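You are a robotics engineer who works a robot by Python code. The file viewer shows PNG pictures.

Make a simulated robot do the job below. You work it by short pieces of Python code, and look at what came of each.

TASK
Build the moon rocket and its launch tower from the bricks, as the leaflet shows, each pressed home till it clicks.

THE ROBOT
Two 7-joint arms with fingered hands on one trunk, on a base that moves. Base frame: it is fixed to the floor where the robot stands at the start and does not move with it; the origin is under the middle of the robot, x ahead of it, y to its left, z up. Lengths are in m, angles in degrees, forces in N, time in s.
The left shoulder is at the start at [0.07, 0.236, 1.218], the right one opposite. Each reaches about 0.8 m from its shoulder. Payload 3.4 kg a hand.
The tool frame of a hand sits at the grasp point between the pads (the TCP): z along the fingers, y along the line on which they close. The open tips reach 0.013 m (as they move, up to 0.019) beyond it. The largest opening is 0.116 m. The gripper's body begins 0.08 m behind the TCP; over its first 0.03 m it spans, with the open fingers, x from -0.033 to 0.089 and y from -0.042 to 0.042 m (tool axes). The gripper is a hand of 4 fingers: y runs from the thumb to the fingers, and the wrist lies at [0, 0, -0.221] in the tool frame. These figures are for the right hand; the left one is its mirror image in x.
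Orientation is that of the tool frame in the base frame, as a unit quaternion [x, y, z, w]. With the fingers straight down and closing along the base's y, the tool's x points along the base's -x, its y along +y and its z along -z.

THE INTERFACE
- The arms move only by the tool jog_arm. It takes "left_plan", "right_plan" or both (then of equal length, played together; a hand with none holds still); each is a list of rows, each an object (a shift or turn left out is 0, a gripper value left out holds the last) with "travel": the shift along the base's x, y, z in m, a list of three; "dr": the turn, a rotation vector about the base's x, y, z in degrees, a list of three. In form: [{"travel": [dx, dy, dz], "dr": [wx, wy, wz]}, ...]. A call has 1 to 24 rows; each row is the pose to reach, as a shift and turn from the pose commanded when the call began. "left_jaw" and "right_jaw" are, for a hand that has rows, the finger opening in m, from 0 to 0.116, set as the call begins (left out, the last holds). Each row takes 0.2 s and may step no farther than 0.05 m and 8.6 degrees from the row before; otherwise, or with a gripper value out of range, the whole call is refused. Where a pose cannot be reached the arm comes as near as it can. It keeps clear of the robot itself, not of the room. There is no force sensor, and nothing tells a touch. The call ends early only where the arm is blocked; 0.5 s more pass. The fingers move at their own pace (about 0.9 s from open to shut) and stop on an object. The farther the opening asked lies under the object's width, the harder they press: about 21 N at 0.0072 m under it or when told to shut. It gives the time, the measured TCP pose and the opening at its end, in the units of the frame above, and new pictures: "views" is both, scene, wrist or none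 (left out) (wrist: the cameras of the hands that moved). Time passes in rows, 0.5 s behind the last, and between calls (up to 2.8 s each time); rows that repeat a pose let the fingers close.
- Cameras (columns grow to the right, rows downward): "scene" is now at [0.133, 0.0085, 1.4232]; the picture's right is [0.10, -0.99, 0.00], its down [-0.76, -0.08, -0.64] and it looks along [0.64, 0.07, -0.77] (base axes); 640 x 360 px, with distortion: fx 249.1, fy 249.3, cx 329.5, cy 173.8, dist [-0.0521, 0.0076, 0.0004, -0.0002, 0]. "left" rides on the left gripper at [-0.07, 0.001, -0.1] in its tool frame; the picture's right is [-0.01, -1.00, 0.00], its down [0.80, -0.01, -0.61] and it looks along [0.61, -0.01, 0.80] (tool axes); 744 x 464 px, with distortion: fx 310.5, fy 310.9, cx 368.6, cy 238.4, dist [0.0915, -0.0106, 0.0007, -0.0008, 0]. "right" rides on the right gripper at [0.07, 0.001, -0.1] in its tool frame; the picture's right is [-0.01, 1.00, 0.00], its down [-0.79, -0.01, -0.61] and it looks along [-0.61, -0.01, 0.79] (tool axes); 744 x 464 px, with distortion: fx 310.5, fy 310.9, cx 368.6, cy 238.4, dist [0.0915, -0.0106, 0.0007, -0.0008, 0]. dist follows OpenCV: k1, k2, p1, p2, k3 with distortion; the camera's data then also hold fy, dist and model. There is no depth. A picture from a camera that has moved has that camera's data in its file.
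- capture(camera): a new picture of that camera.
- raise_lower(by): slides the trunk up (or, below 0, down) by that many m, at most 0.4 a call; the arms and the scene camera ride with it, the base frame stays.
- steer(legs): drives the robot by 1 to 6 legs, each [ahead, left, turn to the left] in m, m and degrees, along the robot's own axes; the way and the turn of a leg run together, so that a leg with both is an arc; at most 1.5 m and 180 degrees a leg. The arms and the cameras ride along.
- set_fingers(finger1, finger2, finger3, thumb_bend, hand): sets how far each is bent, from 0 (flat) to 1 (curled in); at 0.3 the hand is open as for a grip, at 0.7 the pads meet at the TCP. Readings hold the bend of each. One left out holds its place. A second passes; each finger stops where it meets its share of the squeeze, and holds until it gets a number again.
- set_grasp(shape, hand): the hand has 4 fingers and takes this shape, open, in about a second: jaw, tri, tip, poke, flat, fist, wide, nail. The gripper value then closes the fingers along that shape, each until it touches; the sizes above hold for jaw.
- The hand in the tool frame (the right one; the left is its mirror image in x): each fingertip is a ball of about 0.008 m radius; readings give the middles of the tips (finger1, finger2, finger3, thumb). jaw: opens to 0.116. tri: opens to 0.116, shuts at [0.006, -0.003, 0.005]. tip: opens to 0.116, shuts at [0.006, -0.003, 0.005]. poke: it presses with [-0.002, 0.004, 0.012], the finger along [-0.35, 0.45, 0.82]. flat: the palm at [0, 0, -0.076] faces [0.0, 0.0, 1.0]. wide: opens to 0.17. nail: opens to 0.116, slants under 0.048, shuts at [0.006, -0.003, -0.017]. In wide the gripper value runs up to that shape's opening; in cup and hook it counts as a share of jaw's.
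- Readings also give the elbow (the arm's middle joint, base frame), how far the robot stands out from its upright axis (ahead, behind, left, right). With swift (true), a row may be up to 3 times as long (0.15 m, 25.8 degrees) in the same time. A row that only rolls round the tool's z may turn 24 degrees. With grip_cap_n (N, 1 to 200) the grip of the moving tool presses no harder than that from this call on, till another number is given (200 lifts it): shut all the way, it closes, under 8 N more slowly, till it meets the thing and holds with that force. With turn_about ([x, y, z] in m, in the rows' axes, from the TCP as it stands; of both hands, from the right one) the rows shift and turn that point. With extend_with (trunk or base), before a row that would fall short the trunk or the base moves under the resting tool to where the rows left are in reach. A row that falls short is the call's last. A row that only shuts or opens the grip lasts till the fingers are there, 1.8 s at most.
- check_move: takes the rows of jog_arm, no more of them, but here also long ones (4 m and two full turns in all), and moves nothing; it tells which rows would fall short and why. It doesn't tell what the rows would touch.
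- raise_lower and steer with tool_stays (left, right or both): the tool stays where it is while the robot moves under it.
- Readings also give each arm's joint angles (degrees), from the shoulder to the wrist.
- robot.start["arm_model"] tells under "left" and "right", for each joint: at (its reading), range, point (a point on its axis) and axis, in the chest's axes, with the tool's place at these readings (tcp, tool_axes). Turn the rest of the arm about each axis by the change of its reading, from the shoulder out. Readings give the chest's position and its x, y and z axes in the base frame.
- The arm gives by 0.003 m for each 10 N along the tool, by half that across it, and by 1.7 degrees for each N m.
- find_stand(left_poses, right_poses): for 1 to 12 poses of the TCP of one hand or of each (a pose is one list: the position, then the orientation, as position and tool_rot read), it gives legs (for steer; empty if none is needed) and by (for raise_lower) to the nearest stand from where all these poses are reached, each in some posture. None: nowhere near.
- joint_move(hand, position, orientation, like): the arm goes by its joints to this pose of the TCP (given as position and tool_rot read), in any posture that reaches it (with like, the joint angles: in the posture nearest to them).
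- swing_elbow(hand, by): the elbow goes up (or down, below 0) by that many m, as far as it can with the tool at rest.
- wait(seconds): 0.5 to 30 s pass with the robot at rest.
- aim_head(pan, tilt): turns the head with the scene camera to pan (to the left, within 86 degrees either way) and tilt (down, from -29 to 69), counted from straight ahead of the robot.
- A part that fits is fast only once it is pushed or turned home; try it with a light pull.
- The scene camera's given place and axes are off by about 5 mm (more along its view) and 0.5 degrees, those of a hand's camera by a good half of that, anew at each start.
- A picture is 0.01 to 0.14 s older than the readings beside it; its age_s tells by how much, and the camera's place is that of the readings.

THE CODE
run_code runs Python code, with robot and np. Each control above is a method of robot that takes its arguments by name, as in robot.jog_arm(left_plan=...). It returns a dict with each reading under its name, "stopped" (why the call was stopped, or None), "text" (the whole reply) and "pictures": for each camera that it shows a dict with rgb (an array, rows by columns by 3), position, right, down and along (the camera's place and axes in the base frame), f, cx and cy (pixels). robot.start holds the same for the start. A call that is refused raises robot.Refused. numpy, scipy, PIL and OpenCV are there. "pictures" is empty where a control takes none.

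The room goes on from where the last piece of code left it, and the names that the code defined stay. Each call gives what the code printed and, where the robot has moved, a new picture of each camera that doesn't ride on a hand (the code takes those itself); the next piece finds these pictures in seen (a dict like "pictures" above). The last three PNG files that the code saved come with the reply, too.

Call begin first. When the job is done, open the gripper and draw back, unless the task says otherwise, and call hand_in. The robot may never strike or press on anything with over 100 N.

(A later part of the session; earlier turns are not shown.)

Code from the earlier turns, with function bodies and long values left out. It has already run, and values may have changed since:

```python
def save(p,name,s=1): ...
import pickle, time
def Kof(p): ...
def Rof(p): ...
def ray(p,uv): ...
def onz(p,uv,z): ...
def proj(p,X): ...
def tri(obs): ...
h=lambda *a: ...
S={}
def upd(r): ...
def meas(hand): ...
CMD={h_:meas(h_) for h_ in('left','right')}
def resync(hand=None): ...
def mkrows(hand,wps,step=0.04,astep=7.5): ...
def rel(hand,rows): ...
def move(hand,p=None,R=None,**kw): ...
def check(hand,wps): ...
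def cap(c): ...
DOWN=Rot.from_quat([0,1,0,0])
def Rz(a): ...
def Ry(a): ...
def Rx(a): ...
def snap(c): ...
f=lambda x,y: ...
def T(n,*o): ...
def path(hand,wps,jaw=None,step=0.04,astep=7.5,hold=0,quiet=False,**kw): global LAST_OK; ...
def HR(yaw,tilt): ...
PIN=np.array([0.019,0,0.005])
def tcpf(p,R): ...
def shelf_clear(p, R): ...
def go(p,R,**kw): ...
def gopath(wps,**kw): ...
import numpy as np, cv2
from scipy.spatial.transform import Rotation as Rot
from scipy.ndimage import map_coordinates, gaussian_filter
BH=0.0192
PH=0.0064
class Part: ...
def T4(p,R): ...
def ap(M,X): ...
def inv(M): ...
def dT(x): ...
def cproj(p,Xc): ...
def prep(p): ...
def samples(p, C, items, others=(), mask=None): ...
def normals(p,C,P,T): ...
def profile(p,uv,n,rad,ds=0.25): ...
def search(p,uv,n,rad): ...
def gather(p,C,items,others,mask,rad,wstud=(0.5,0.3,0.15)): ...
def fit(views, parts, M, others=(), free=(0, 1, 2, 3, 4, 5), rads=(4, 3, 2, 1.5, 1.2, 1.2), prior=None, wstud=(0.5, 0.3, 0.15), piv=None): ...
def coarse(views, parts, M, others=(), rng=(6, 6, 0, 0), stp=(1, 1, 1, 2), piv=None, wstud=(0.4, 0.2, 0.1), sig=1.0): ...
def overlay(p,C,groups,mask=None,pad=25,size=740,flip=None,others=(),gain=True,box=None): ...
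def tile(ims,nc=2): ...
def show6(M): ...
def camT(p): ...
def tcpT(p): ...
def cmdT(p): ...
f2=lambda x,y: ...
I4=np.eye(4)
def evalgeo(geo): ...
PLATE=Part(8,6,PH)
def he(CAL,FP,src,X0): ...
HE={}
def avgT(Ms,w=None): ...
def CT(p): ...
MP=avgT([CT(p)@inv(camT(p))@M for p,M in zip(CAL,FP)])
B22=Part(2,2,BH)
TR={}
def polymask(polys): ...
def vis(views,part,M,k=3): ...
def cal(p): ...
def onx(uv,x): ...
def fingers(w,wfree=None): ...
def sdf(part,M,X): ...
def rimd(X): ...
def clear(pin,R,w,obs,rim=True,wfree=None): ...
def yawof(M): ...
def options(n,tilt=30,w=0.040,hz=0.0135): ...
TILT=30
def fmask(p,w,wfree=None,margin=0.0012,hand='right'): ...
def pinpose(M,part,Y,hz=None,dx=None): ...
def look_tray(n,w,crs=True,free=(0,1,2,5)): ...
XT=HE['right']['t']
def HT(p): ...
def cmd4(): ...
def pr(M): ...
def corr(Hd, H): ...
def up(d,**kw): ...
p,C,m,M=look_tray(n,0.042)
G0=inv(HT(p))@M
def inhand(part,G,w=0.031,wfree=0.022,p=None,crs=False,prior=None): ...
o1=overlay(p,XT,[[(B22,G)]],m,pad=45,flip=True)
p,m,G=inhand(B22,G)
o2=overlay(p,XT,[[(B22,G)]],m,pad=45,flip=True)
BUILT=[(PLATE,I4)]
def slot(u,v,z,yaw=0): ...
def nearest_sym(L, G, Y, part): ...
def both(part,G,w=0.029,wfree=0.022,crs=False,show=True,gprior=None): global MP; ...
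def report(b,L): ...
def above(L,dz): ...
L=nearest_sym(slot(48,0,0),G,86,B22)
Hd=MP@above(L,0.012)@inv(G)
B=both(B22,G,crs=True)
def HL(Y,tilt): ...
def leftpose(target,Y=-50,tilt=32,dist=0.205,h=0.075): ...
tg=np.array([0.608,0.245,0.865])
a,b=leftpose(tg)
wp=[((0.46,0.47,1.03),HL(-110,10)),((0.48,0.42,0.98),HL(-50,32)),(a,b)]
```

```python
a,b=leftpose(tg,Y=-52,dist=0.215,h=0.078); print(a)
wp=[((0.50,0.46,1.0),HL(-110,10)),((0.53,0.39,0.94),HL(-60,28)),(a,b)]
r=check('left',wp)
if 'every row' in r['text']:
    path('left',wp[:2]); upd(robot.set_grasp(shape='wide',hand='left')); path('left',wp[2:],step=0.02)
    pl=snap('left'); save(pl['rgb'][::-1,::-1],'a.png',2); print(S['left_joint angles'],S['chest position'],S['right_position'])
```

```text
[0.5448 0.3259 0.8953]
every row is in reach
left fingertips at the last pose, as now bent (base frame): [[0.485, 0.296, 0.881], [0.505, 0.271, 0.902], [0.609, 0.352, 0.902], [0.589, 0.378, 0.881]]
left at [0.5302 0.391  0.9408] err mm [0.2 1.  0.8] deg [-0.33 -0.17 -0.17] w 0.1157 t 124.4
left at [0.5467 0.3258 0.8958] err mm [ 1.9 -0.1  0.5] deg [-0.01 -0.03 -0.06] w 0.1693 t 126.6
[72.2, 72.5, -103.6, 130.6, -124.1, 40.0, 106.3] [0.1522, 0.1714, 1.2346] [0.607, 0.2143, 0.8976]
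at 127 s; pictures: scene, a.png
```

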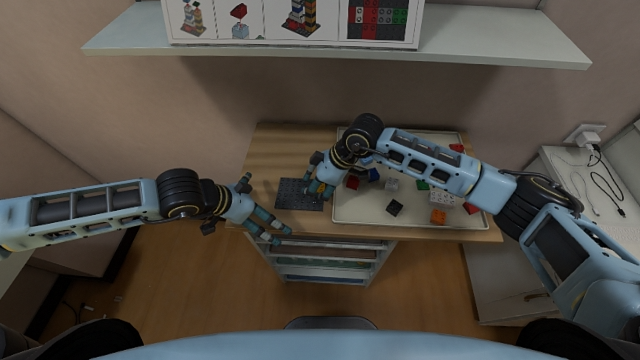

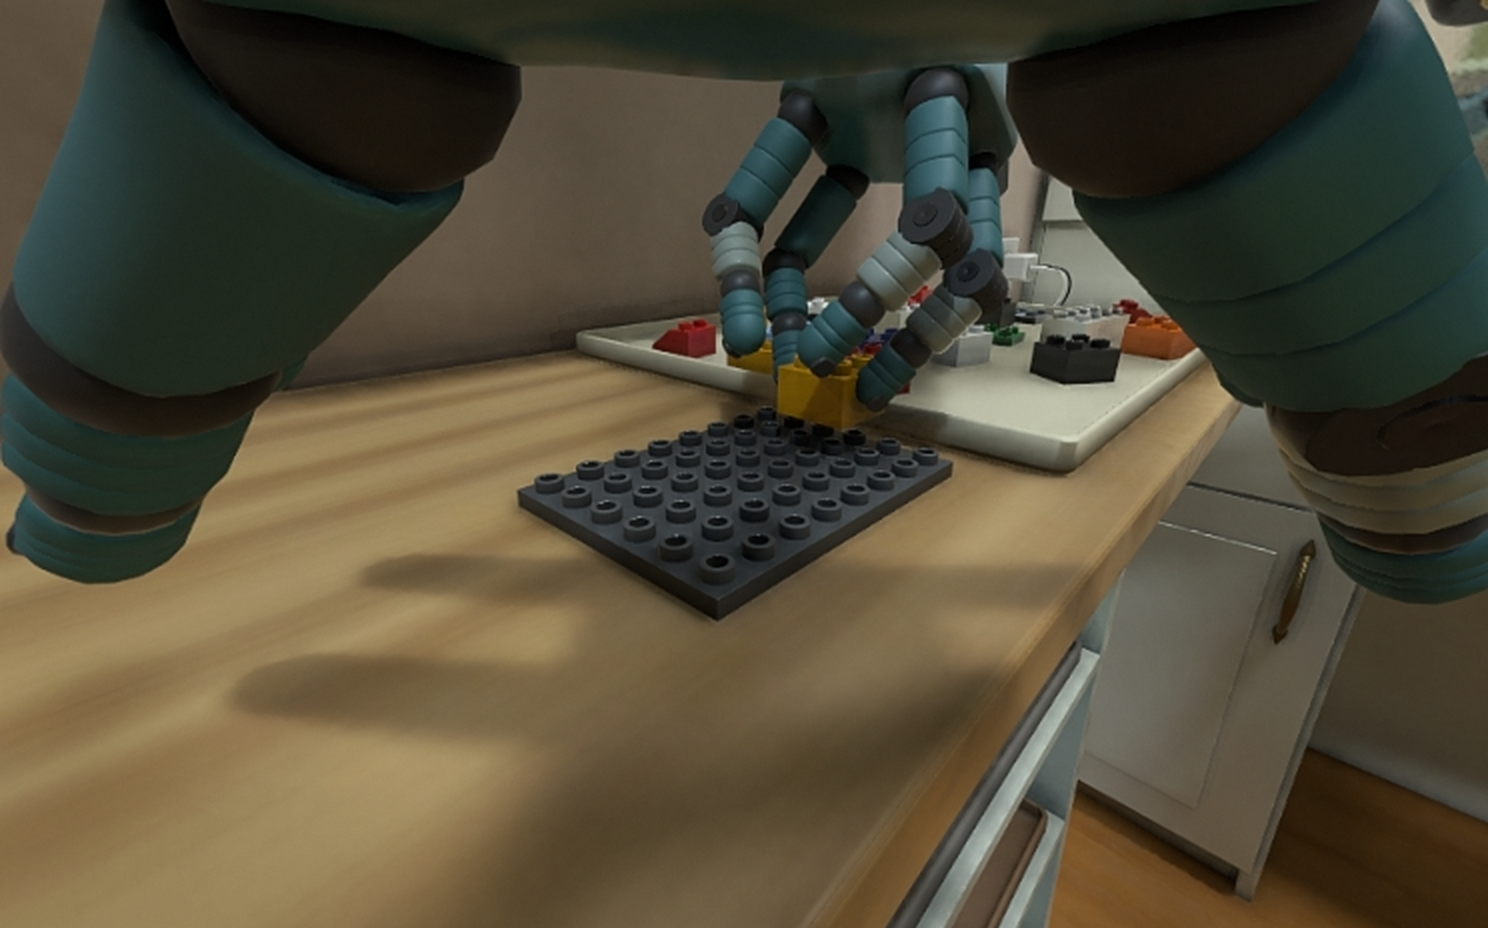

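```python
for Y,tl in[(-35,25),(-38,28),(-42,28)]:
    a,b=leftpose((0.608,0.235,0.865),Y=Y,tilt=tl,dist=0.195,h=0.085)
    r=check('left',[(a,b)])
    if 'every row' in r['text']: break
move('left',a,b,step=0.02); print(S['left_joint angles'])
pl=snap('left'); save(pl['rgb'][::-1,::-1],'a.png',2)
v=[(pl,camT(pl),None)]
M=coarse(v,BUILT,MP,rng=(6,6,6,0),stp=(1,1,1,1)); M,inf=fit(v,BUILT,M); print(show6(M),inf['inl'])
HE['left']=dict(c=inv(camT(pl))@MP@inv(M)@camT(pl)); HE['left']['t']=inv(tcpT(pl))@camT(pl)@HE['left']['c']
print(show6(HE['left']['c']))
save(overlay(pl,camT(pl),[[(PLATE,M)]],flip=True),'b.png',1.5)
```

```text
every row is in reach
left fingertips at the last pose, as now bent (base frame): [[0.463, 0.223, 0.893], [0.491, 0.203, 0.909], [0.599, 0.357, 0.909], [0.571, 0.377, 0.893]]
left at [0.5356 0.2868 0.8903] err mm [0.7 0.6 1.3] deg [ 0.32 -0.17  0.03] w 0.1693 t 127.8
[72.3, 57.8, -102.8, 133.3, -136.9, 60.3, 142.1]
p(mm) [605.44 248.95 848.41] rpy [ -0.11   0.39 -93.99] 0.6451292477137349
p(mm) [1.53 0.93 1.  ] rpy [-0.32  0.25 -0.44]
at 128 s; pictures: scene, a.png, b.png
```

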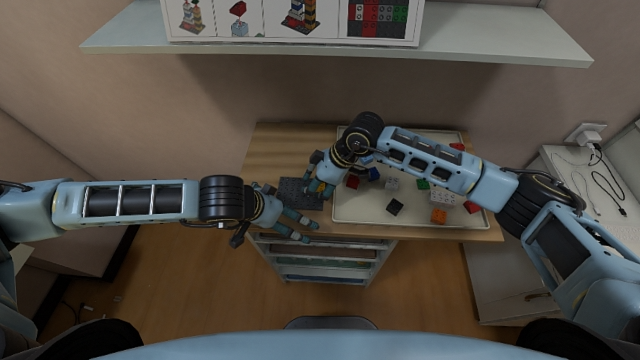

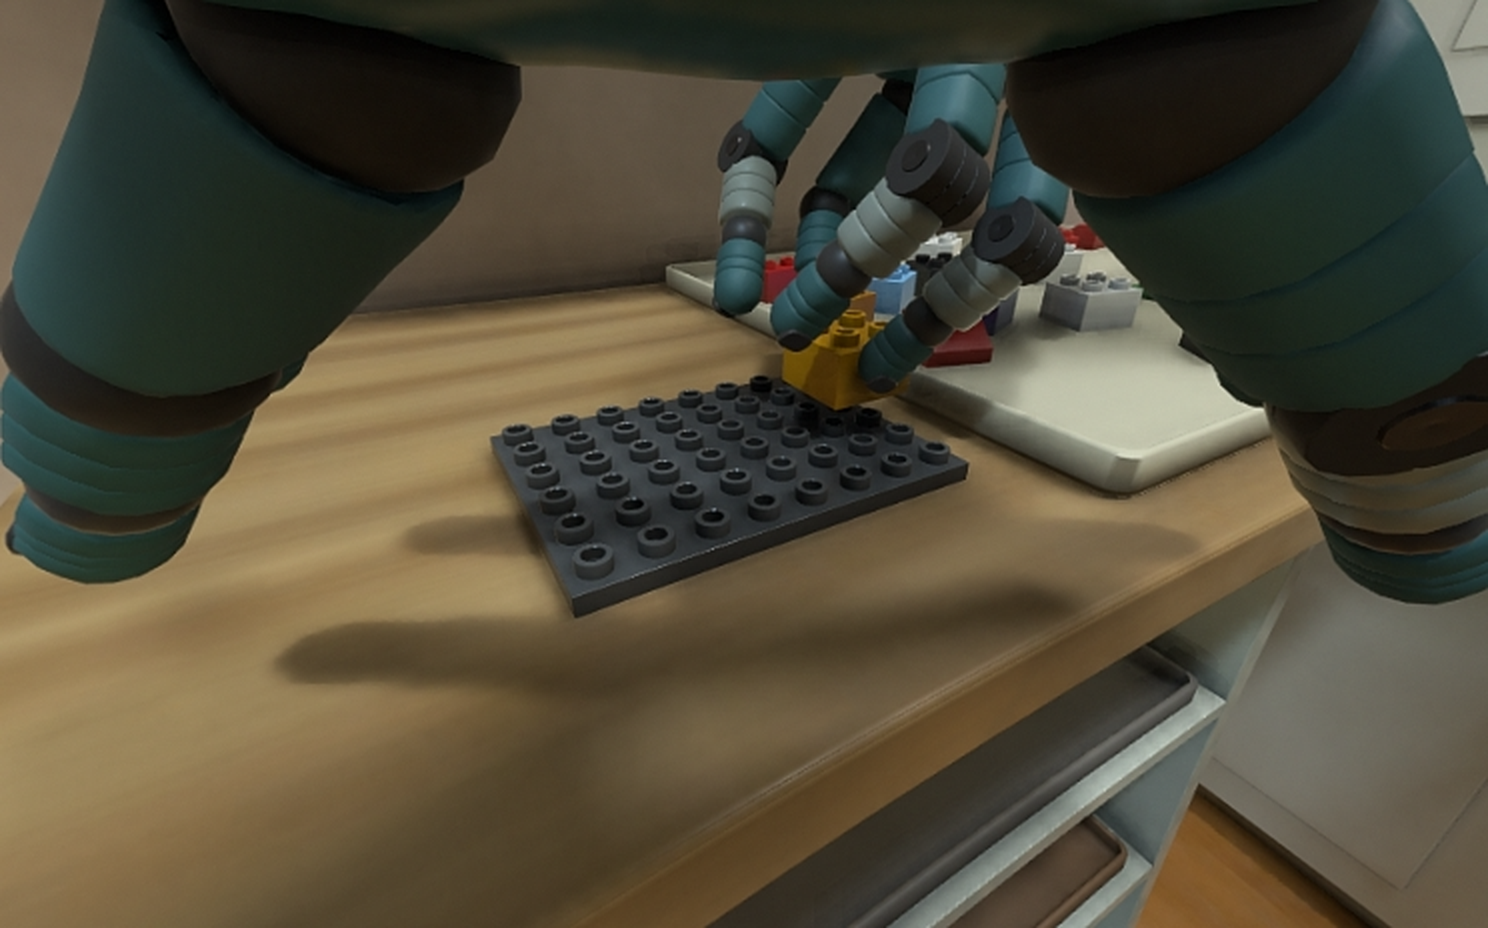

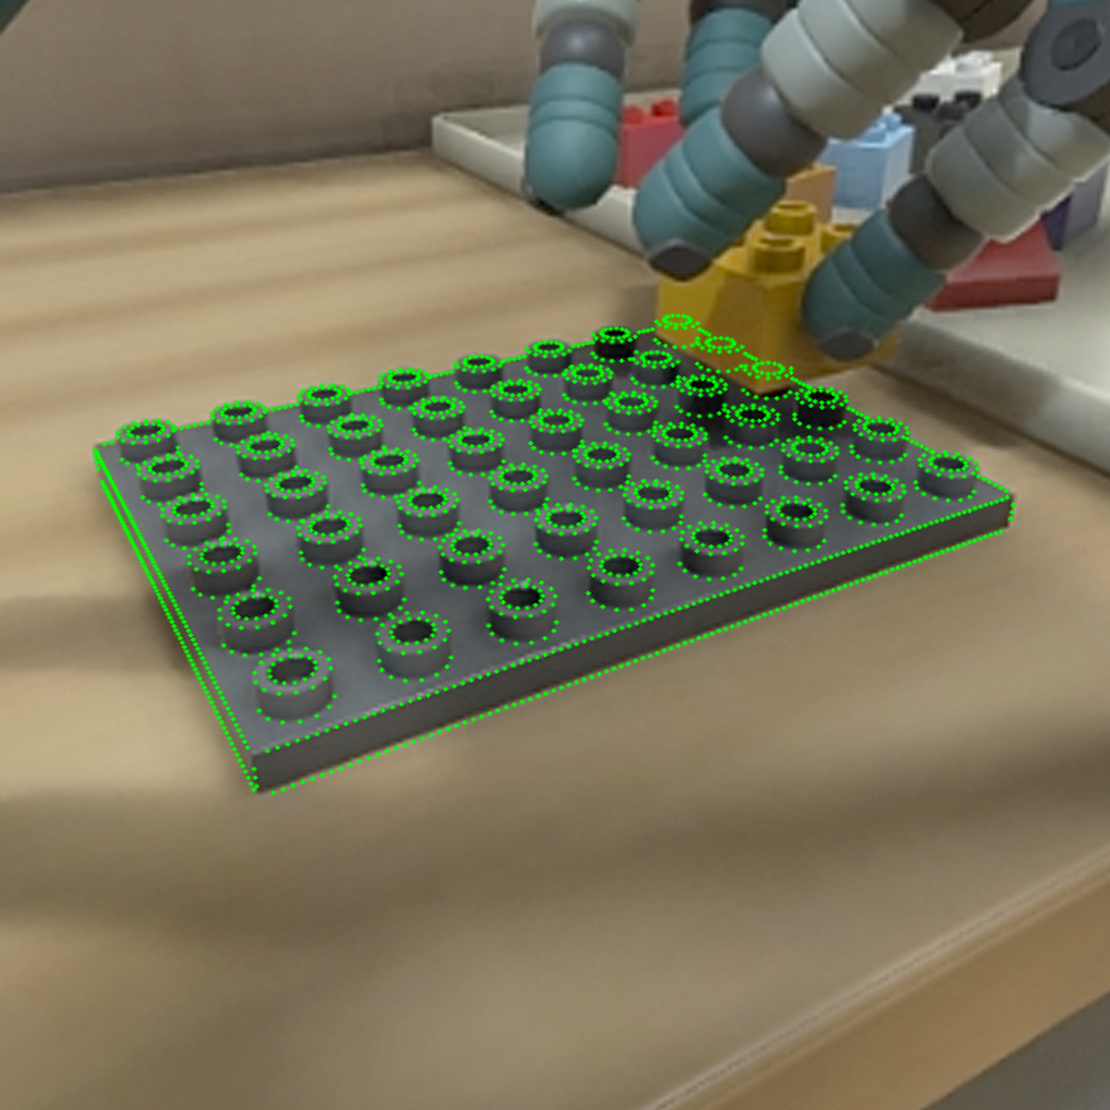

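```python
class Spheres:
    def __init__(s,F,m=0.001): s.F=F; s.m=m
    def blocks(s,c,X):
        D=X-c; o=s.F[:,:3]-c; t=np.clip((D@o.T)/(D*D).sum(1)[:,None],0,1)
        d2=((t[:,:,None]*D[:,None]-o[None])**2).sum(2)
        return (d2<(s.F[:,3]+s.m)**2).any(1)
EXPO=1.0
def prep(p):
    if p.get('expo')!=EXPO:
        im=(np.asarray(p['rgb'],float)+6)/70
        p['im']=np.stack([gaussian_filter(im[...,k]**EXPO,0.5) for k in range(3)])*(0.5*np.sqrt(70)/EXPO); p['expo']=EXPO
    return p['im']
MWL=polymask([[(0,0),(744,0),(744,310),(690,305),(620,250),(600,185),(540,110),(498,42),(268,42),(246,105),(160,185),(100,285),(50,298),(0,290)]])
MPALM=np.zeros((464,744),bool); MPALM[400:]=True
def two(part,G,w=0.024,wfree=0.022,crs=False,pics=None,held=True,gfree=(0,1,2,3,4,5)):
    # everything in the frame in which the plate stands at MP
    p,q=pics or (snap('right'),snap('left')); sp=Spheres(fingers(w,wfree)); piv=(0,0,part.h*0.7)
    C=CT(p); H=C@inv(XT); Cl=CT(q); G1=G
    if held: G1,i1=fit([(p,XT,MPALM)],[(part,I4)],G,[(sp,I4)],rads=(4,3,2,1.5),piv=piv,free=gfree)
    oth=[(part,H@G1),(sp,H)]; M=MP
    if crs: M=coarse([(p,C,MPALM)],BUILT,M,oth,rng=(3,3,2,1),stp=(0.75,0.75,1,1))
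    M,i2=fit([(p,C,MPALM)],BUILT,M,oth,rads=(4,3,2,1.5,1.2),prior=(5,5,5,0.2,0.2,3))
    C2=MP@inv(M)@C; H2=C2@inv(XT); oth=[(part,H2@G1),(sp,H2)]; Ml=MP
    if crs: Ml=coarse([(q,Cl,MWL)],BUILT,Ml,oth,rng=(3,3,2,1),stp=(0.75,0.75,1,1))
    Ml,i3=fit([(q,Cl,MWL)],BUILT,Ml,oth,rads=(3,2,1.5,1.2),prior=(5,5,5,0.2,0.2,3))
    Cl2=MP@inv(Ml)@Cl; st=[(a,MP@b) for a,b in BUILT]
    W,i4=fit([(p,C2,MPALM),(q,Cl2,MWL)],[(part,I4)],H2@G1,st+[(sp,H2)],rads=(2.5,2,1.5,1.2,1.2),piv=piv,free=gfree)
    G2=inv(H2)@W
    bx=lambda pp,CC:cproj(pp,ap(inv(CC),W[:3,3]+np.array([[a,b,c] for a in(-.03,.03) for b in(-.03,.03) for c in(-.01,.025)])))
    o=tile([overlay(pp,CC,[[(part,W)],st],mm,flip=True,others=[(sp,H2)],box=bx(pp,CC),pad=0) for pp,CC,mm in[(p,C2,MPALM),(q,Cl2,MWL)]])
    return dict(pics=(p,q),H=H,G=G2,G1=G1,M=M,Ml=Ml,i1=i4,i2=i2,i3=i3,o=o,C2=C2,Cl2=Cl2,W=W)
pics=(snap('right'),snap('left'))
for EXPO in(0.5,1.0,1.5,2.2):
    t=time.time(); B=two(B22,G,pics=pics); report(B,L); print('   mono',np.round(ap(inv(B['G1']),PIN[None])[0]*1e3,2),round(B['i3']['inl'],2),time.time()-t)
EXPO=1.0; B=two(B22,G,pics=pics); save(B['o'],'b.png')
```

```text
brick-target (plate frame u,v,z) [ 1.83 -0.34 13.  ] rot [ 0.51  0.42 -0.21] | inl 0.66 0.58 | plate p(mm) [607.92 249.48 849.61] rpy [  0.01  -0.09 -93.57] | pinch [ 0.8 -1.3 15.2]
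   mono [ 0.77 -1.3  15.21] 0.65 1.3060302734375
brick-target (plate frame u,v,z) [ 1.78 -0.38 12.99] rot [ 0.54  0.44 -0.11] | inl 0.66 0.64 | plate p(mm) [607.94 249.42 849.66] rpy [  0.   -0.1 -93.6] | pinch [ 0.9 -1.3 15.1]
   mono [ 0.57 -1.33 15.34] 0.66 0.9324319362640381
brick-target (plate frame u,v,z) [ 1.77 -0.37 12.97] rot [ 0.57  0.47 -0.05] | inl 0.62 0.68 | plate p(mm) [607.94 249.38 849.7 ] rpy [  0.02  -0.12 -93.61] | pinch [ 0.9 -1.3 15.1]
   mono [ 0.37 -1.34 15.47] 0.67 0.8075165748596191
brick-target (plate frame u,v,z) [ 1.78 -0.36 12.96] rot [ 0.65  0.49 -0.11] | inl 0.56 0.72 | plate p(mm) [607.94 249.33 849.75] rpy [  0.04  -0.14 -93.63] | pinch [ 0.9 -1.4 15. ]
   mono [ 0.16 -1.34 15.62] 0.68 0.905693531036377
at 128 s; pictures: b.png
```

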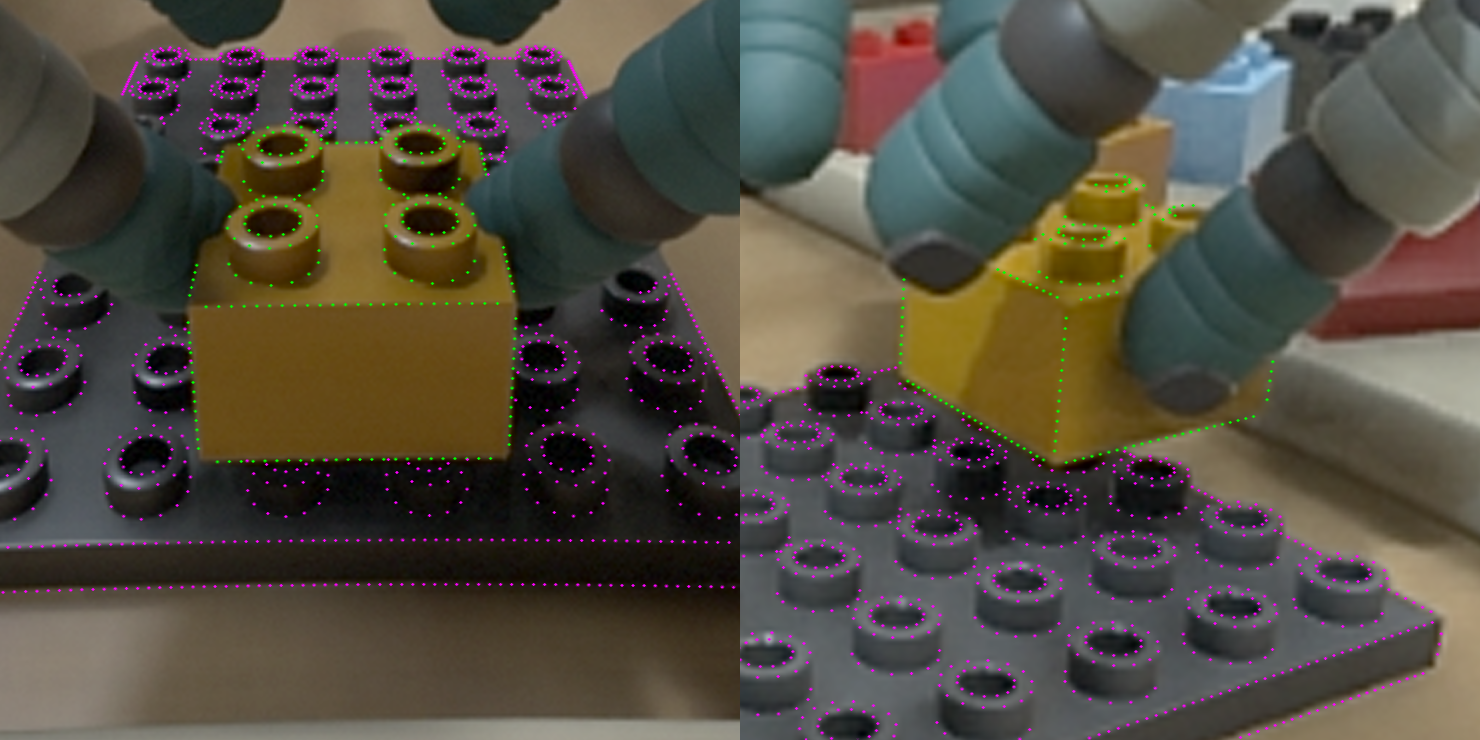

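```python
def align(B,L,dz,step=0.008):
    a,b=corr(B['M']@above(L,dz)@inv(B['G']),B['H'])
    a0=a.copy(); a0[2]=max(a[2],(a[2]+CMD['right'][0][2])/2)
    path('right',[(a0,b,step),(a,b,step)],quiet=True,hold=1)
for i in range(2):
    align(B,L,0.0062); B=two(B22,B['G']); d,rv=report(B,L)
save(B['o'],'b.png')
```

```text
brick-target (plate frame u,v,z) [-0.74  1.28  6.05] rot [0.37 0.34 0.55] | inl 0.69 0.64 | plate p(mm) [608.28 249.75 850.33] rpy [  0.05  -0.09 -93.62] | pinch [ 0.8 -1.3 15.1]
brick-target (plate frame u,v,z) [ 0.27 -0.06  6.32] rot [-0.11 -0.31 -0.11] | inl 0.68 0.63 | plate p(mm) [608.58 249.81 849.52] rpy [  0.07  -0.16 -93.67] | pinch [ 0.8 -1.3 15.1]
at 129 s; pictures: scene, b.png
```

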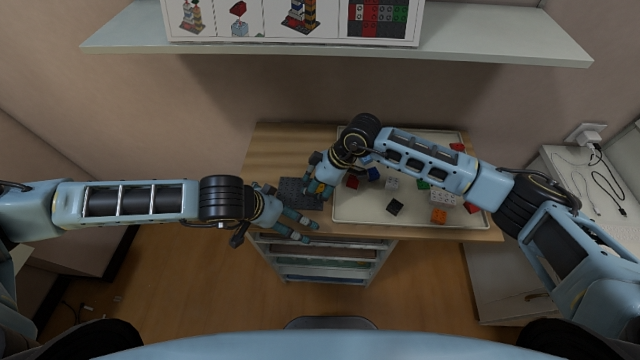

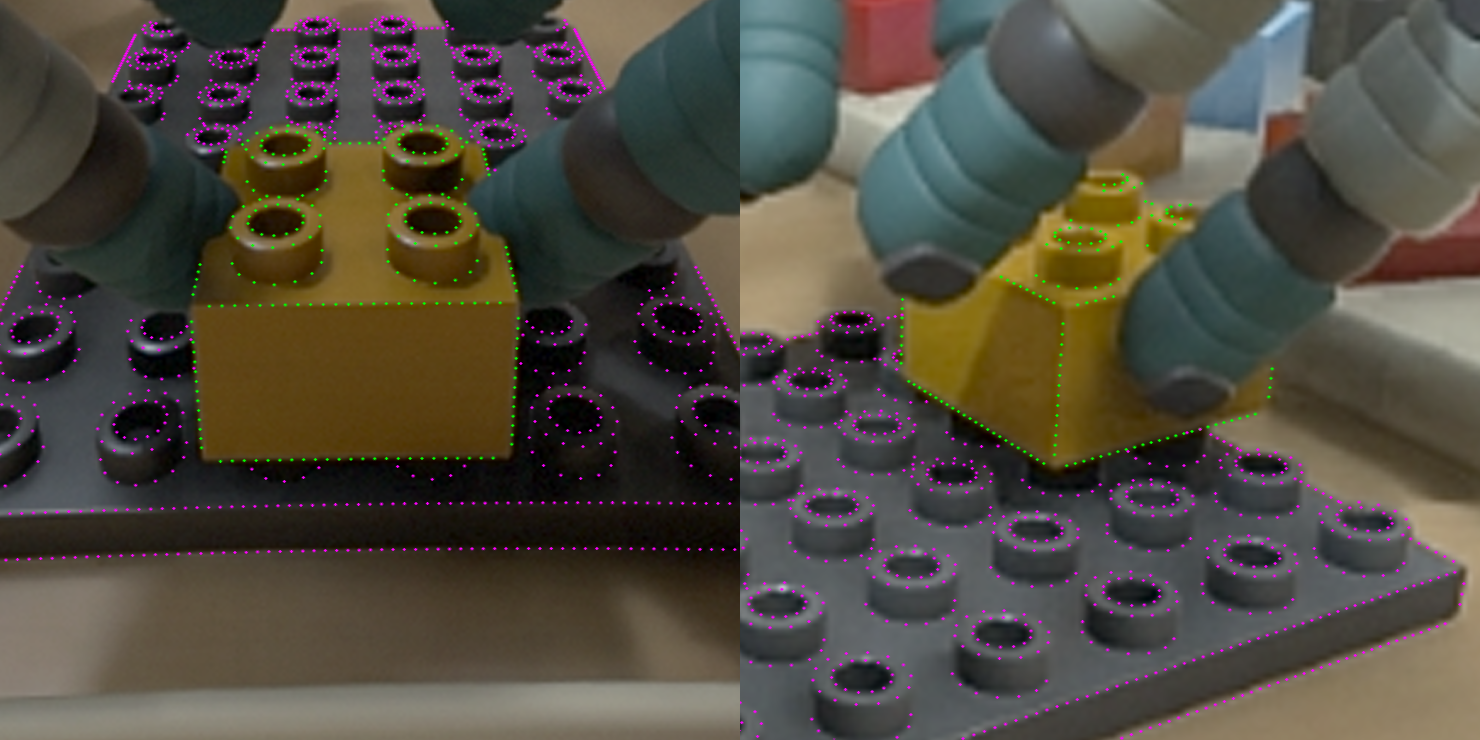

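```python
zc=d[2]
for i in range(5):
    up(-0.002,quiet=True); zc-=0.002
    B=two(B22,B['G']); print('cmd z %.1f'%(zc*1e3),end=' '); d,rv=report(B,L)
save(B['o'],'b.png'); print(S['right_fingertips'])
```

```text
cmd z 4.3 brick-target (plate frame u,v,z) [-0.3  -0.1   4.68] rot [-0.13 -0.24 -0.08] | inl 0.66 0.62 | plate p(mm) [607.6  250.16 850.41] rpy [  0.05  -0.11 -93.6 ] | pinch [ 0.9 -1.3 15.1]
cmd z 2.3 brick-target (plate frame u,v,z) [0.29 0.1  3.78] rot [ 0.13  0.08 -0.14] | inl 0.68 0.63 | plate p(mm) [608.75 250.03 849.78] rpy [  0.05  -0.17 -93.71] | pinch [ 0.8 -1.3 14.6]
cmd z 0.3 brick-target (plate frame u,v,z) [2.83 1.31 2.16] rot [ 2.48 -2.9  -2.89] | inl 0.44 0.61 | plate p(mm) [608.53 250.15 850.36] rpy [  0.07  -0.15 -93.67] | pinch [ 2.1 -0.5 14.3]
cmd z -1.7 brick-target (plate frame u,v,z) [ 0.76  0.13 -0.32] rot [-0.54 -0.56 -0.93] | inl 0.48 0.63 | plate p(mm) [608.43 250.19 849.58] rpy [  0.    -0.13 -93.66] | pinch [ 0.3 -1.  14.4]
cmd z -3.7 brick-target (plate frame u,v,z) [-0.1   0.06  1.03] rot [-0.73  4.37 -0.73] | inl 0.51 0.64 | plate p(mm) [608.41 250.1  849.59] rpy [ -0.01  -0.13 -93.66] | pinch [ 0.7 -1.1 12.9]
[[0.0184, 0.0195, 0.0052], [-0.019, 0.0184, 0.0053], [-0.0192, -0.0167, 0.0049], [0.0179, -0.0183, 0.0057]]
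at 132 s; pictures: scene, b.png
```

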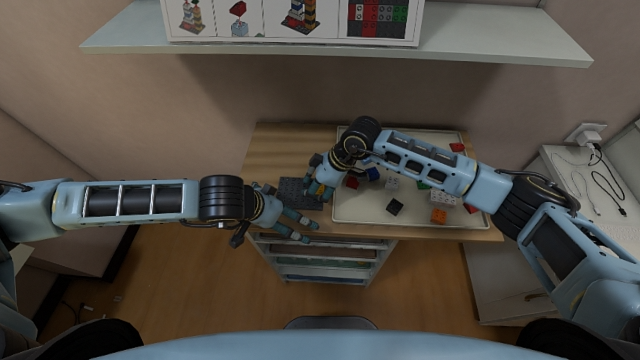

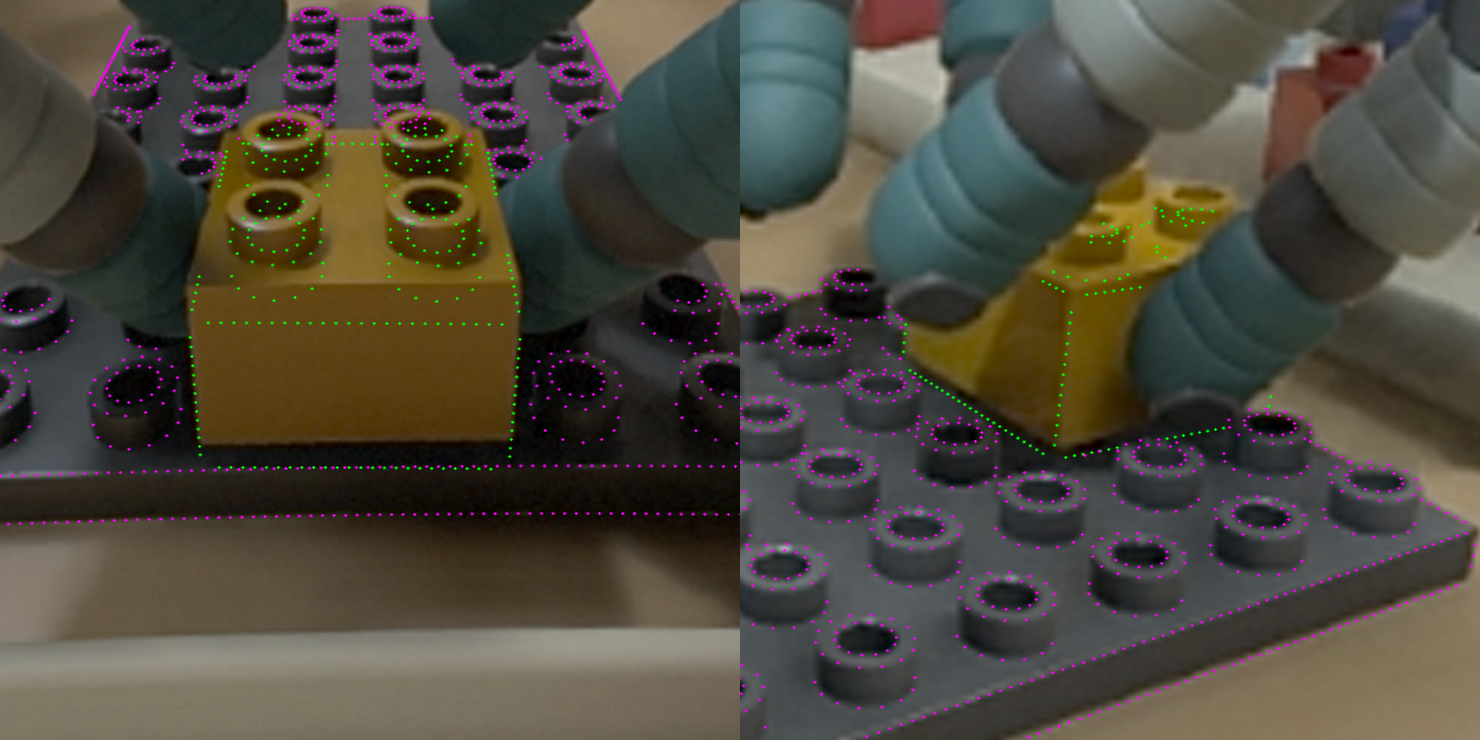

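```python
def seated(part,L,w=0.024,wfree=0.022,pics=None,zs=(0,0.002,0.0038),gfree=(0,1,2,3,4,5)):
    global MP
    pics=pics or (snap('right'),snap('left')); best=None
    H=HT(pics[0]); G=inv(H)@MP@above(L,0.002)
    B=two(part,G,w,wfree,pics=pics,held=False)
    v=[(pics[0],B['C2'],MPALM),(pics[1],B['Cl2'],MWL)]; H2=B['C2']@inv(XT); st=[(a,MP@b) for a,b in BUILT]; sp=Spheres(fingers(w,wfree)); oth=st+[(sp,H2)]
    W=coarse(v,[(part,I4)],MP@above(L,0.002),oth,rng=(1.5,1.5,3,0),stp=(0.5,0.5,0.5,1),sig=0.8)
    W,i4=fit(v,[(part,I4)],W,oth,rads=(2,1.5,1.2,1.2),piv=(0,0,part.h*0.7),free=gfree)
    B['G']=inv(H2)@W; B['i1']=i4; B['W']=W
    bx=lambda pp,CC:cproj(pp,ap(inv(CC),W[:3,3]+np.array([[a,b,c] for a in(-.03,.03) for b in(-.03,.03) for c in(-.01,.025)])))
    B['o']=tile([overlay(pp,CC,[[(part,W)],st],mm,flip=True,others=[(sp,H2)],box=bx(pp,CC),pad=0) for pp,CC,mm in v])
    return B
B=seated(B22,L,pics=B['pics']); report(B,L); save(B['o'],'b.png')
print(S['right_position'],CMD['right'][0])
```

```text
brick-target (plate frame u,v,z) [0.23 0.02 3.6 ] rot [ 0.15  0.38 -0.07] | inl 0.69 0.64 | plate p(mm) [608.41 250.09 849.58] rpy [ -0.02  -0.13 -93.66] | pinch [ 0.1 -1.3 10.4]
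[0.6074, 0.216, 0.8843] [0.6071 0.2171 0.8809]
at 132 s; pictures: b.png
```

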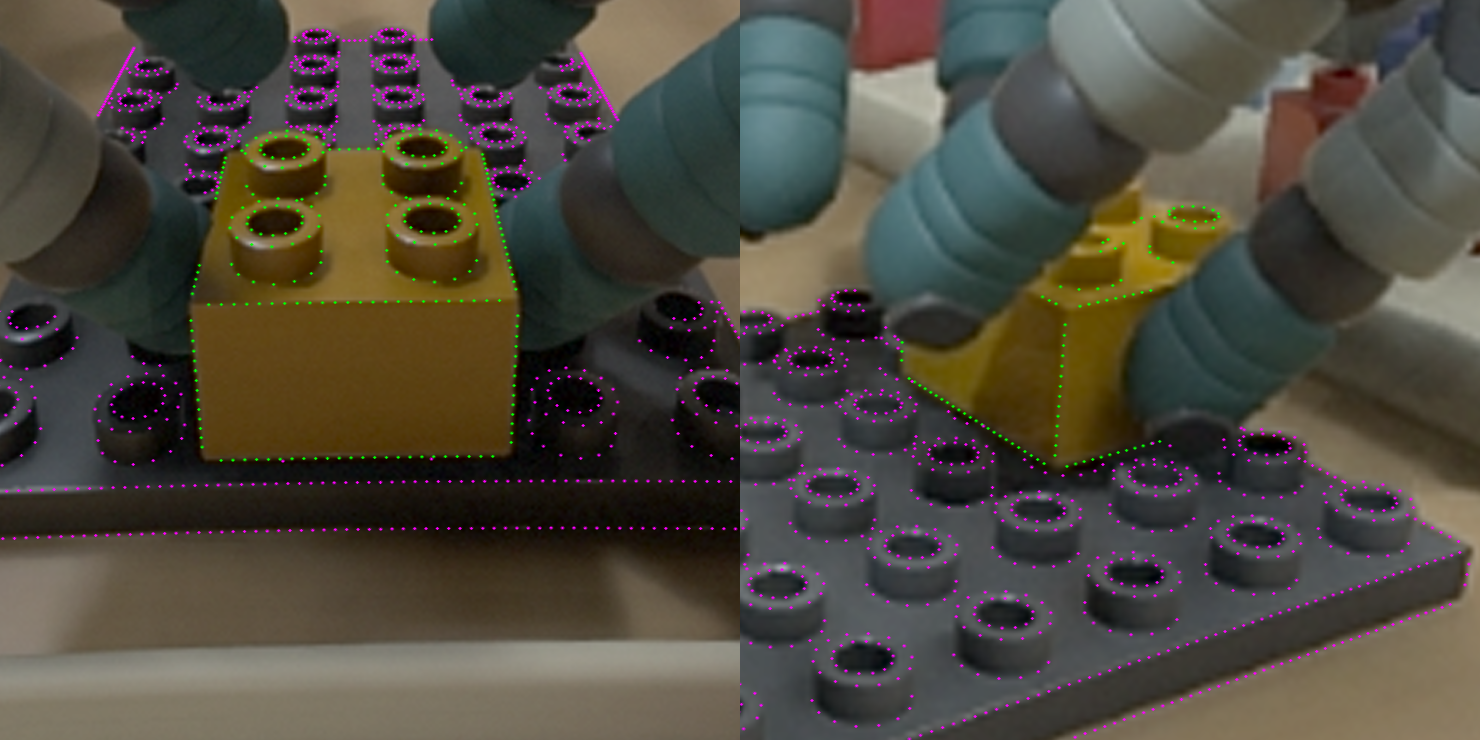

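```python
up(0.003,quiet=True)
move('right',jaw=0.044,hold=2,quiet=True)
up(0.03,step=0.01)
B=seated(B22,L,w=0.044,wfree=0.044); report(B,L)
top=ap(B['M']@L,np.array([[0,0,BH+0.0036+0.0045]]))[0]
R=HR(86.4,15)
go(top+[0,0,0.008+0.008],R,jaw=0.0,hold=3); print(S['right_fingertips'])
B=seated(B22,L,w=-0.005,wfree=-0.005); report(B,L); save(B['o'],'b.png')
save(B['pics'][1]['rgb'][::-1,::-1][60:300,250:570],'a.png',4)
```

```text
right at [0.6088 0.2155 0.9135] err mm [ 1.7 -1.6 -0.4] deg [-0.13 -0.2   0.17] w 0.0433 t 135.2
brick-target (plate frame u,v,z) [ 0.18 -0.02  3.64] rot [-0.1   0.08  0.07] | inl 0.65 0.63 | plate p(mm) [608.48 250.22 849.44] rpy [  0.02  -0.06 -93.86] | pinch [-0.6 -2.7 41. ]
right at [0.6072 0.2184 0.9085] err mm [ 0.9 -1.  -0.4] deg [-0.13 -0.14  0.31] w 0.0013 t 136.8
[[0.019, 0.0111, 0.0055], [-0.0192, 0.0108, 0.0046], [-0.0191, -0.0128, 0.0036], [0.0179, -0.0051, 0.0038]]
brick-target (plate frame u,v,z) [-0.08 -0.02  3.56] rot [-0.    1.18  0.01] | inl 0.67 0.65 | plate p(mm) [607.71 250.7  849.75] rpy [ -0.01  -0.01 -93.77] | pinch [ 0.3 -1.9 39.9]
at 137 s; pictures: scene, b.png, a.png
```

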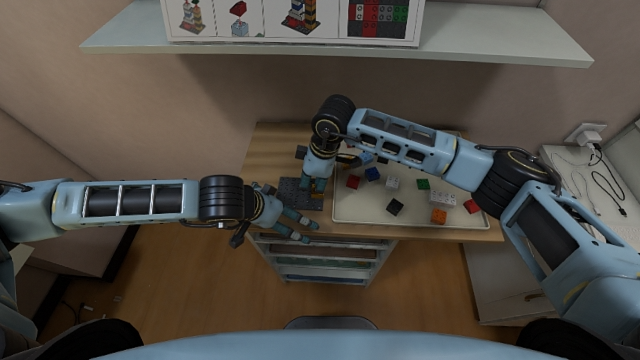

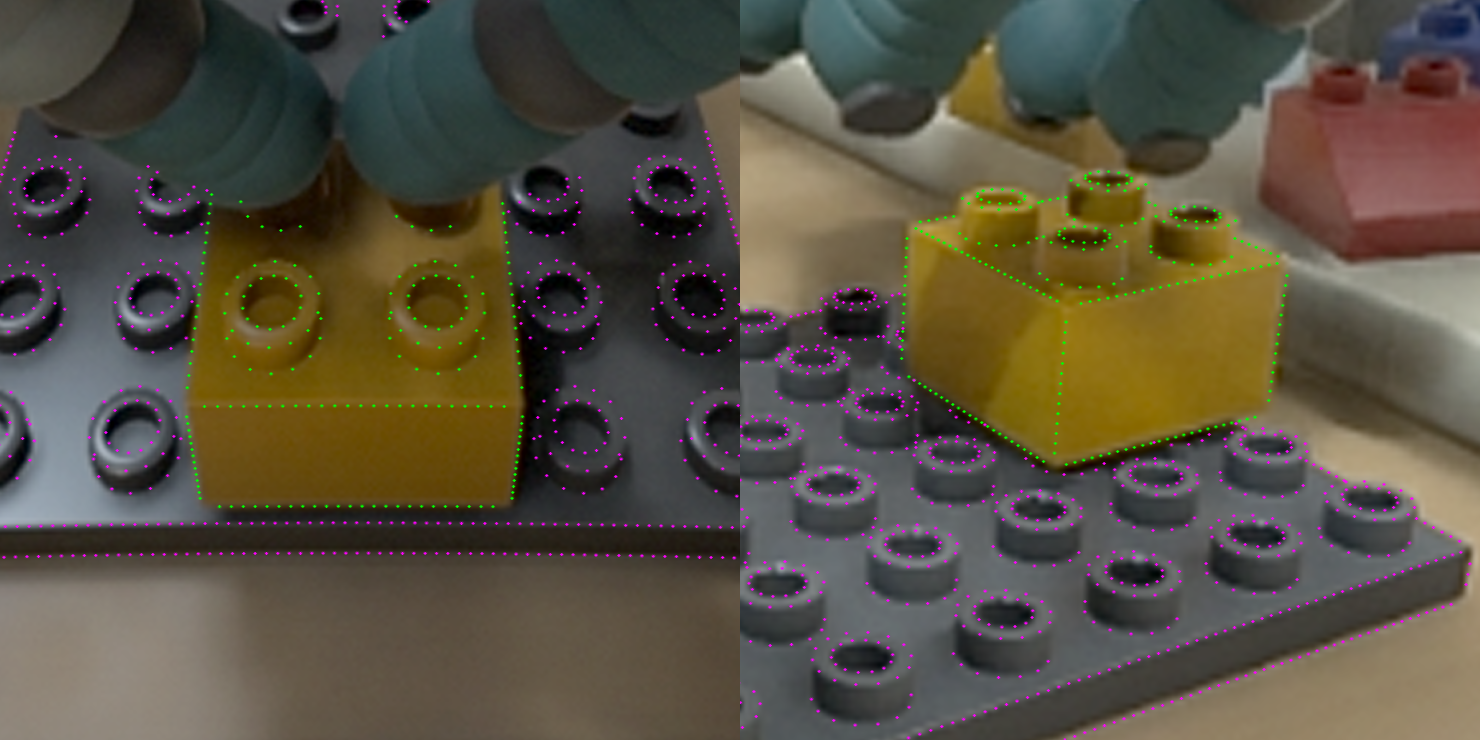

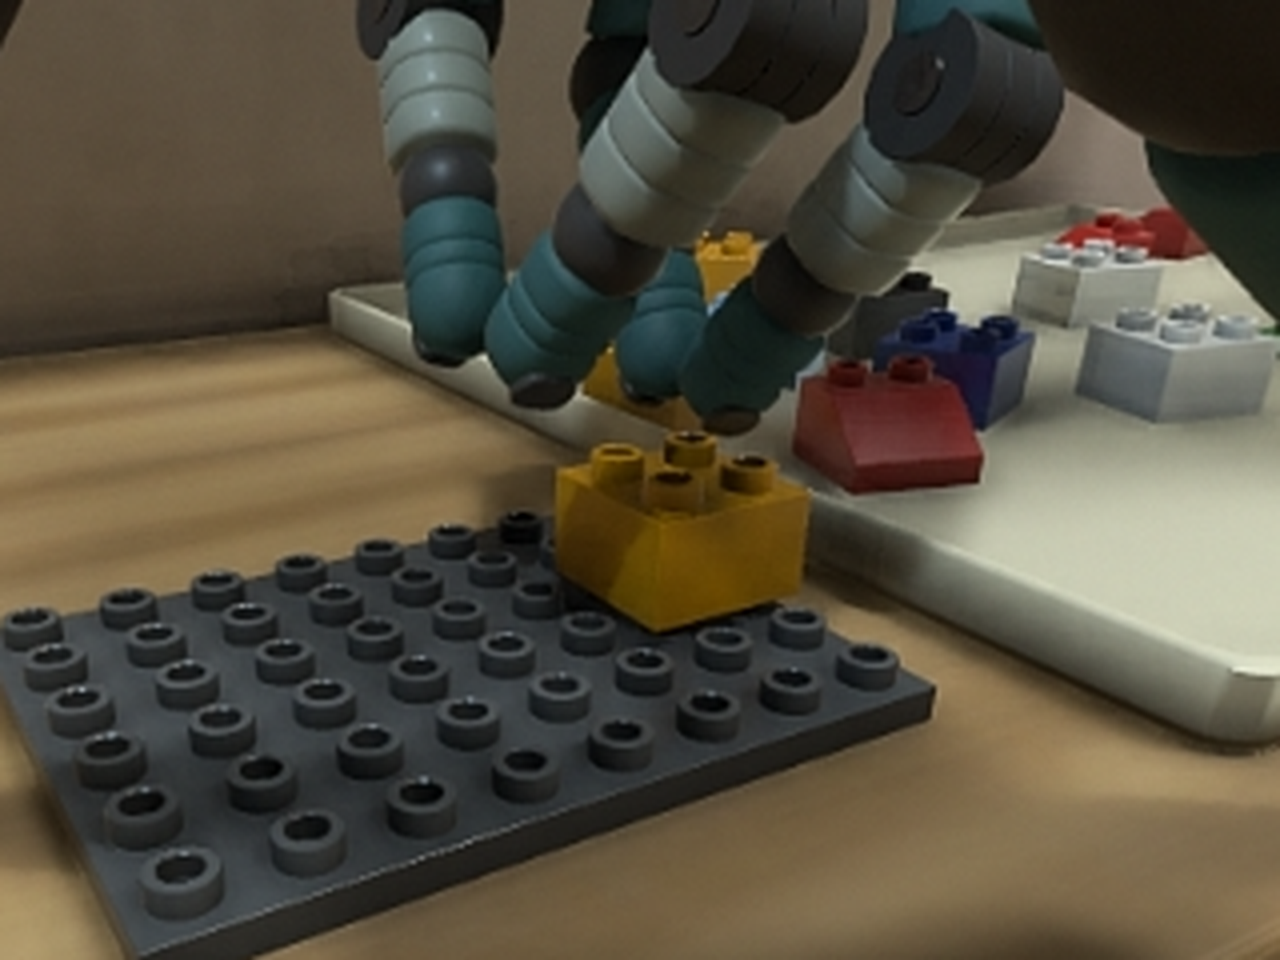

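```python
upd(robot.wait(seconds=0.8)); print(S['right_fingertips'])
B=seated(B22,L,w=-0.005,wfree=-0.005); report(B,L)
def tipsmid(): 
    t=np.array(S['right_fingertips']); return np.array([0.019,(t[0,1]+t[3,1])/2,0.005])
def over(B,L,part,hz,R,loc=(0,0),tip=PIN):
    pt=ap(B['M']@L,np.array([[loc[0],loc[1],hz]]))[0]
    return corr(T4(pt-R.apply(tip),R),B['H'])
a,b=over(B,L,B22,BH+0.0036+0.012,R); move('right',a,b,quiet=True)
for i in range(7):
    up(-0.002,quiet=True); B=seated(B22,L,w=-0.005,wfree=-0.005)
    print(i,'give',np.round((np.array(S['right_position'])-CMD['right'][0])*1e3,1),S['right_fingertips'][0],S['right_fingertips'][3]); d,rv=report(B,L)
    if d[2]<0.0005: break
save(B['o'],'b.png')
```

```text
[[0.019, 0.006, 0.0053], [-0.0186, 0.0041, 0.0039], [-0.0188, -0.0072, 0.004], [0.0188, -0.0041, 0.0057]]
brick-target (plate frame u,v,z) [0.02 0.07 3.59] rot [ 0.14  1.05 -0.21] | inl 0.66 0.69 | plate p(mm) [607.67 250.77 849.81] rpy [ -0.     0.01 -93.77] | pinch [ 0.2 -2.  39.8]
0 give [1.4 1.3 2.7] [0.019, 0.006, 0.0053] [0.0176, -0.0035, 0.0038]
brick-target (plate frame u,v,z) [0.   0.07 3.34] rot [ 0.51 -0.26 -0.27] | inl 0.65 0.69 | plate p(mm) [608.8  250.88 849.42] rpy [ -0.    -0.04 -93.79] | pinch [ 0.5  0.1 32.5]
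1 give [-0.2  0.2  1.8] [0.019, 0.006, 0.0053] [0.0176, -0.0035, 0.0038]
brick-target (plate frame u,v,z) [0.07 0.06 2.62] rot [ 5.14 -2.63  0.03] | inl 0.66 0.69 | plate p(mm) [608.12 251.06 849.71] rpy [  0.02  -0.05 -93.83] | pinch [-1.1 -1.4 30.7]
2 give [0.  0.1 3.5] [0.019, 0.006, 0.0053] [0.0176, -0.0035, 0.0038]
brick-target (plate frame u,v,z) [0.04 0.12 2.42] rot [ 4.98 -2.22  0.  ] | inl 0.67 0.68 | plate p(mm) [608.11 251.1  849.63] rpy [ -0.04  -0.03 -93.83] | pinch [-1.1 -1.4 30.7]
3 give [0.  0.1 5.3] [0.019, 0.006, 0.0053] [0.0176, -0.0035, 0.0038]
brick-target (plate frame u,v,z) [0.09 0.16 2.29] rot [ 4.59 -2.25 -0.05] | inl 0.69 0.69 | plate p(mm) [608.06 251.12 849.65] rpy [ -0.02  -0.03 -93.83] | pinch [-1.  -1.2 30.6]
4 give [-0.6 -0.8  7. ] [0.0197, 0.0057, 0.0037] [0.0175, -0.0035, 0.0033]
brick-target (plate frame u,v,z) [0.06 0.1  2.04] rot [ 4.59 -1.35 -0.05] | inl 0.7 0.69 | plate p(mm) [607.36 250.24 850.27] rpy [ -0.02   0.02 -93.84] | pinch [-0.8 -0.7 30.4]
5 give [ 1.1 -1.5  8.6] [0.0197, 0.0057, 0.0037] [0.0175, -0.0035, 0.0033]
brick-target (plate frame u,v,z) [ 0.07 -0.03  0.13] rot [-0.09  0.56 -0.03] | inl 0.71 0.69 | plate p(mm) [608.11 250.45 849.86] rpy [ -0.01  -0.02 -93.86] | pinch [-0.4  0.7 30.7]
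at 141 s; pictures: scene, b.png
```

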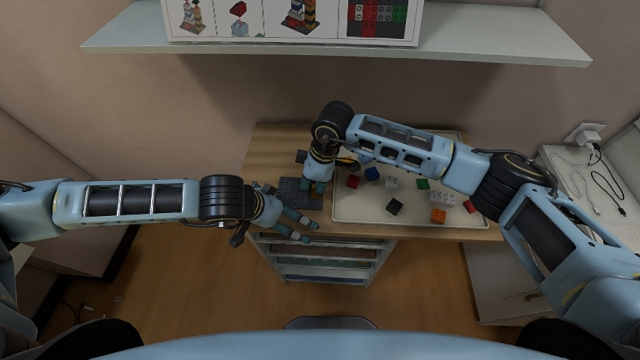

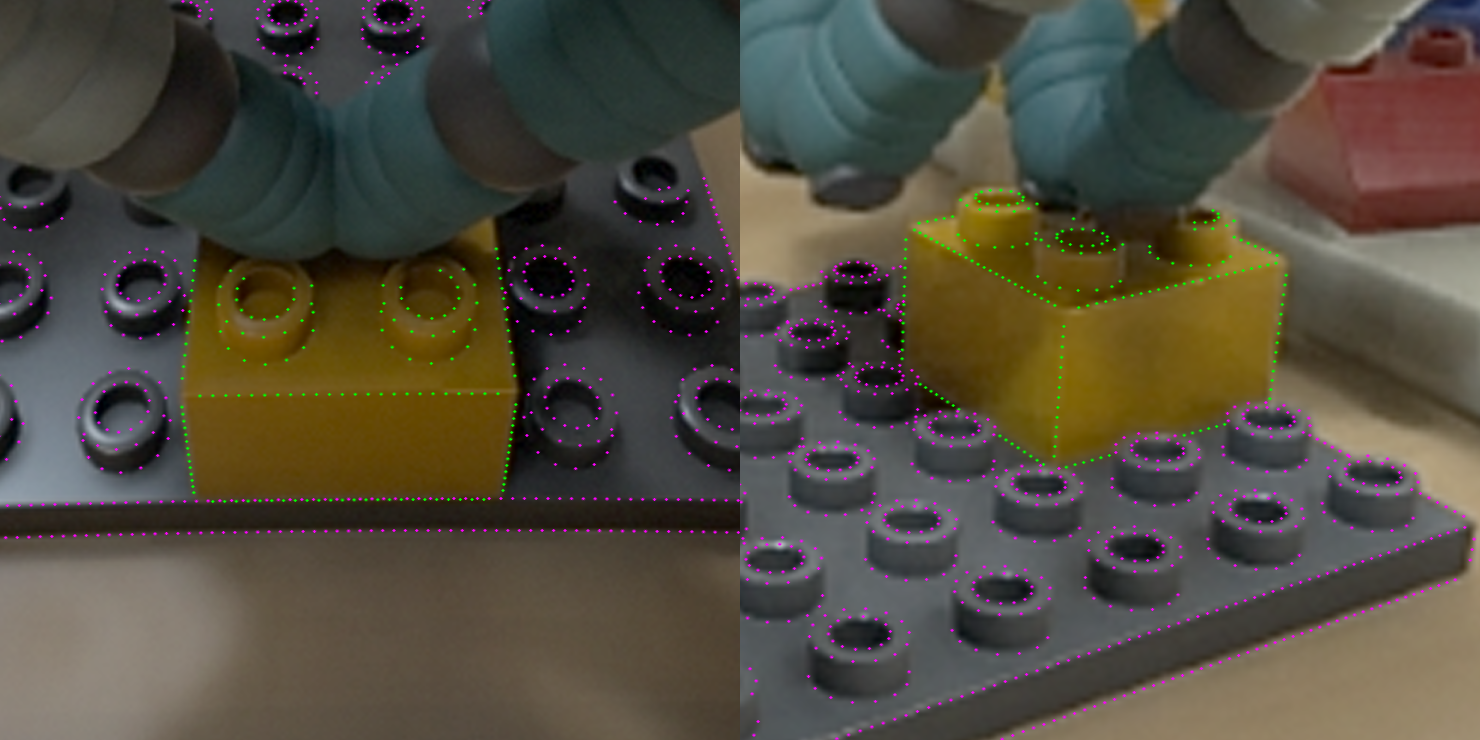

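```python
up(-0.0015,hold=1); 
up(0.03,step=0.01); B=seated(B22,L,w=-0.005,wfree=-0.005); report(B,L)
save(B['o'],'b.png'); save(B['pics'][1]['rgb'][::-1,::-1][100:300,300:530],'a.png',5)
```

```text
right at [0.6054 0.2187 0.8968] err mm [ 0.8 -1.4  9.9] deg [-0.41  0.04  0.18] w 0.0 t 141.2
right at [0.6044 0.221  0.9179] err mm [-0.2  0.9  1. ] deg [-0.24  0.2   0.21] w 0.0 t 142.3
brick-target (plate frame u,v,z) [-1.98 -0.38  1.47] rot [-1.01  0.29  0.25] | inl 0.45 0.51 | plate p(mm) [607.95 249.14 850.75] rpy [ -0.02   0.59 -93.93] | pinch [ 1.   1.5 50.2]
at 142 s; pictures: scene, b.png, a.png
```

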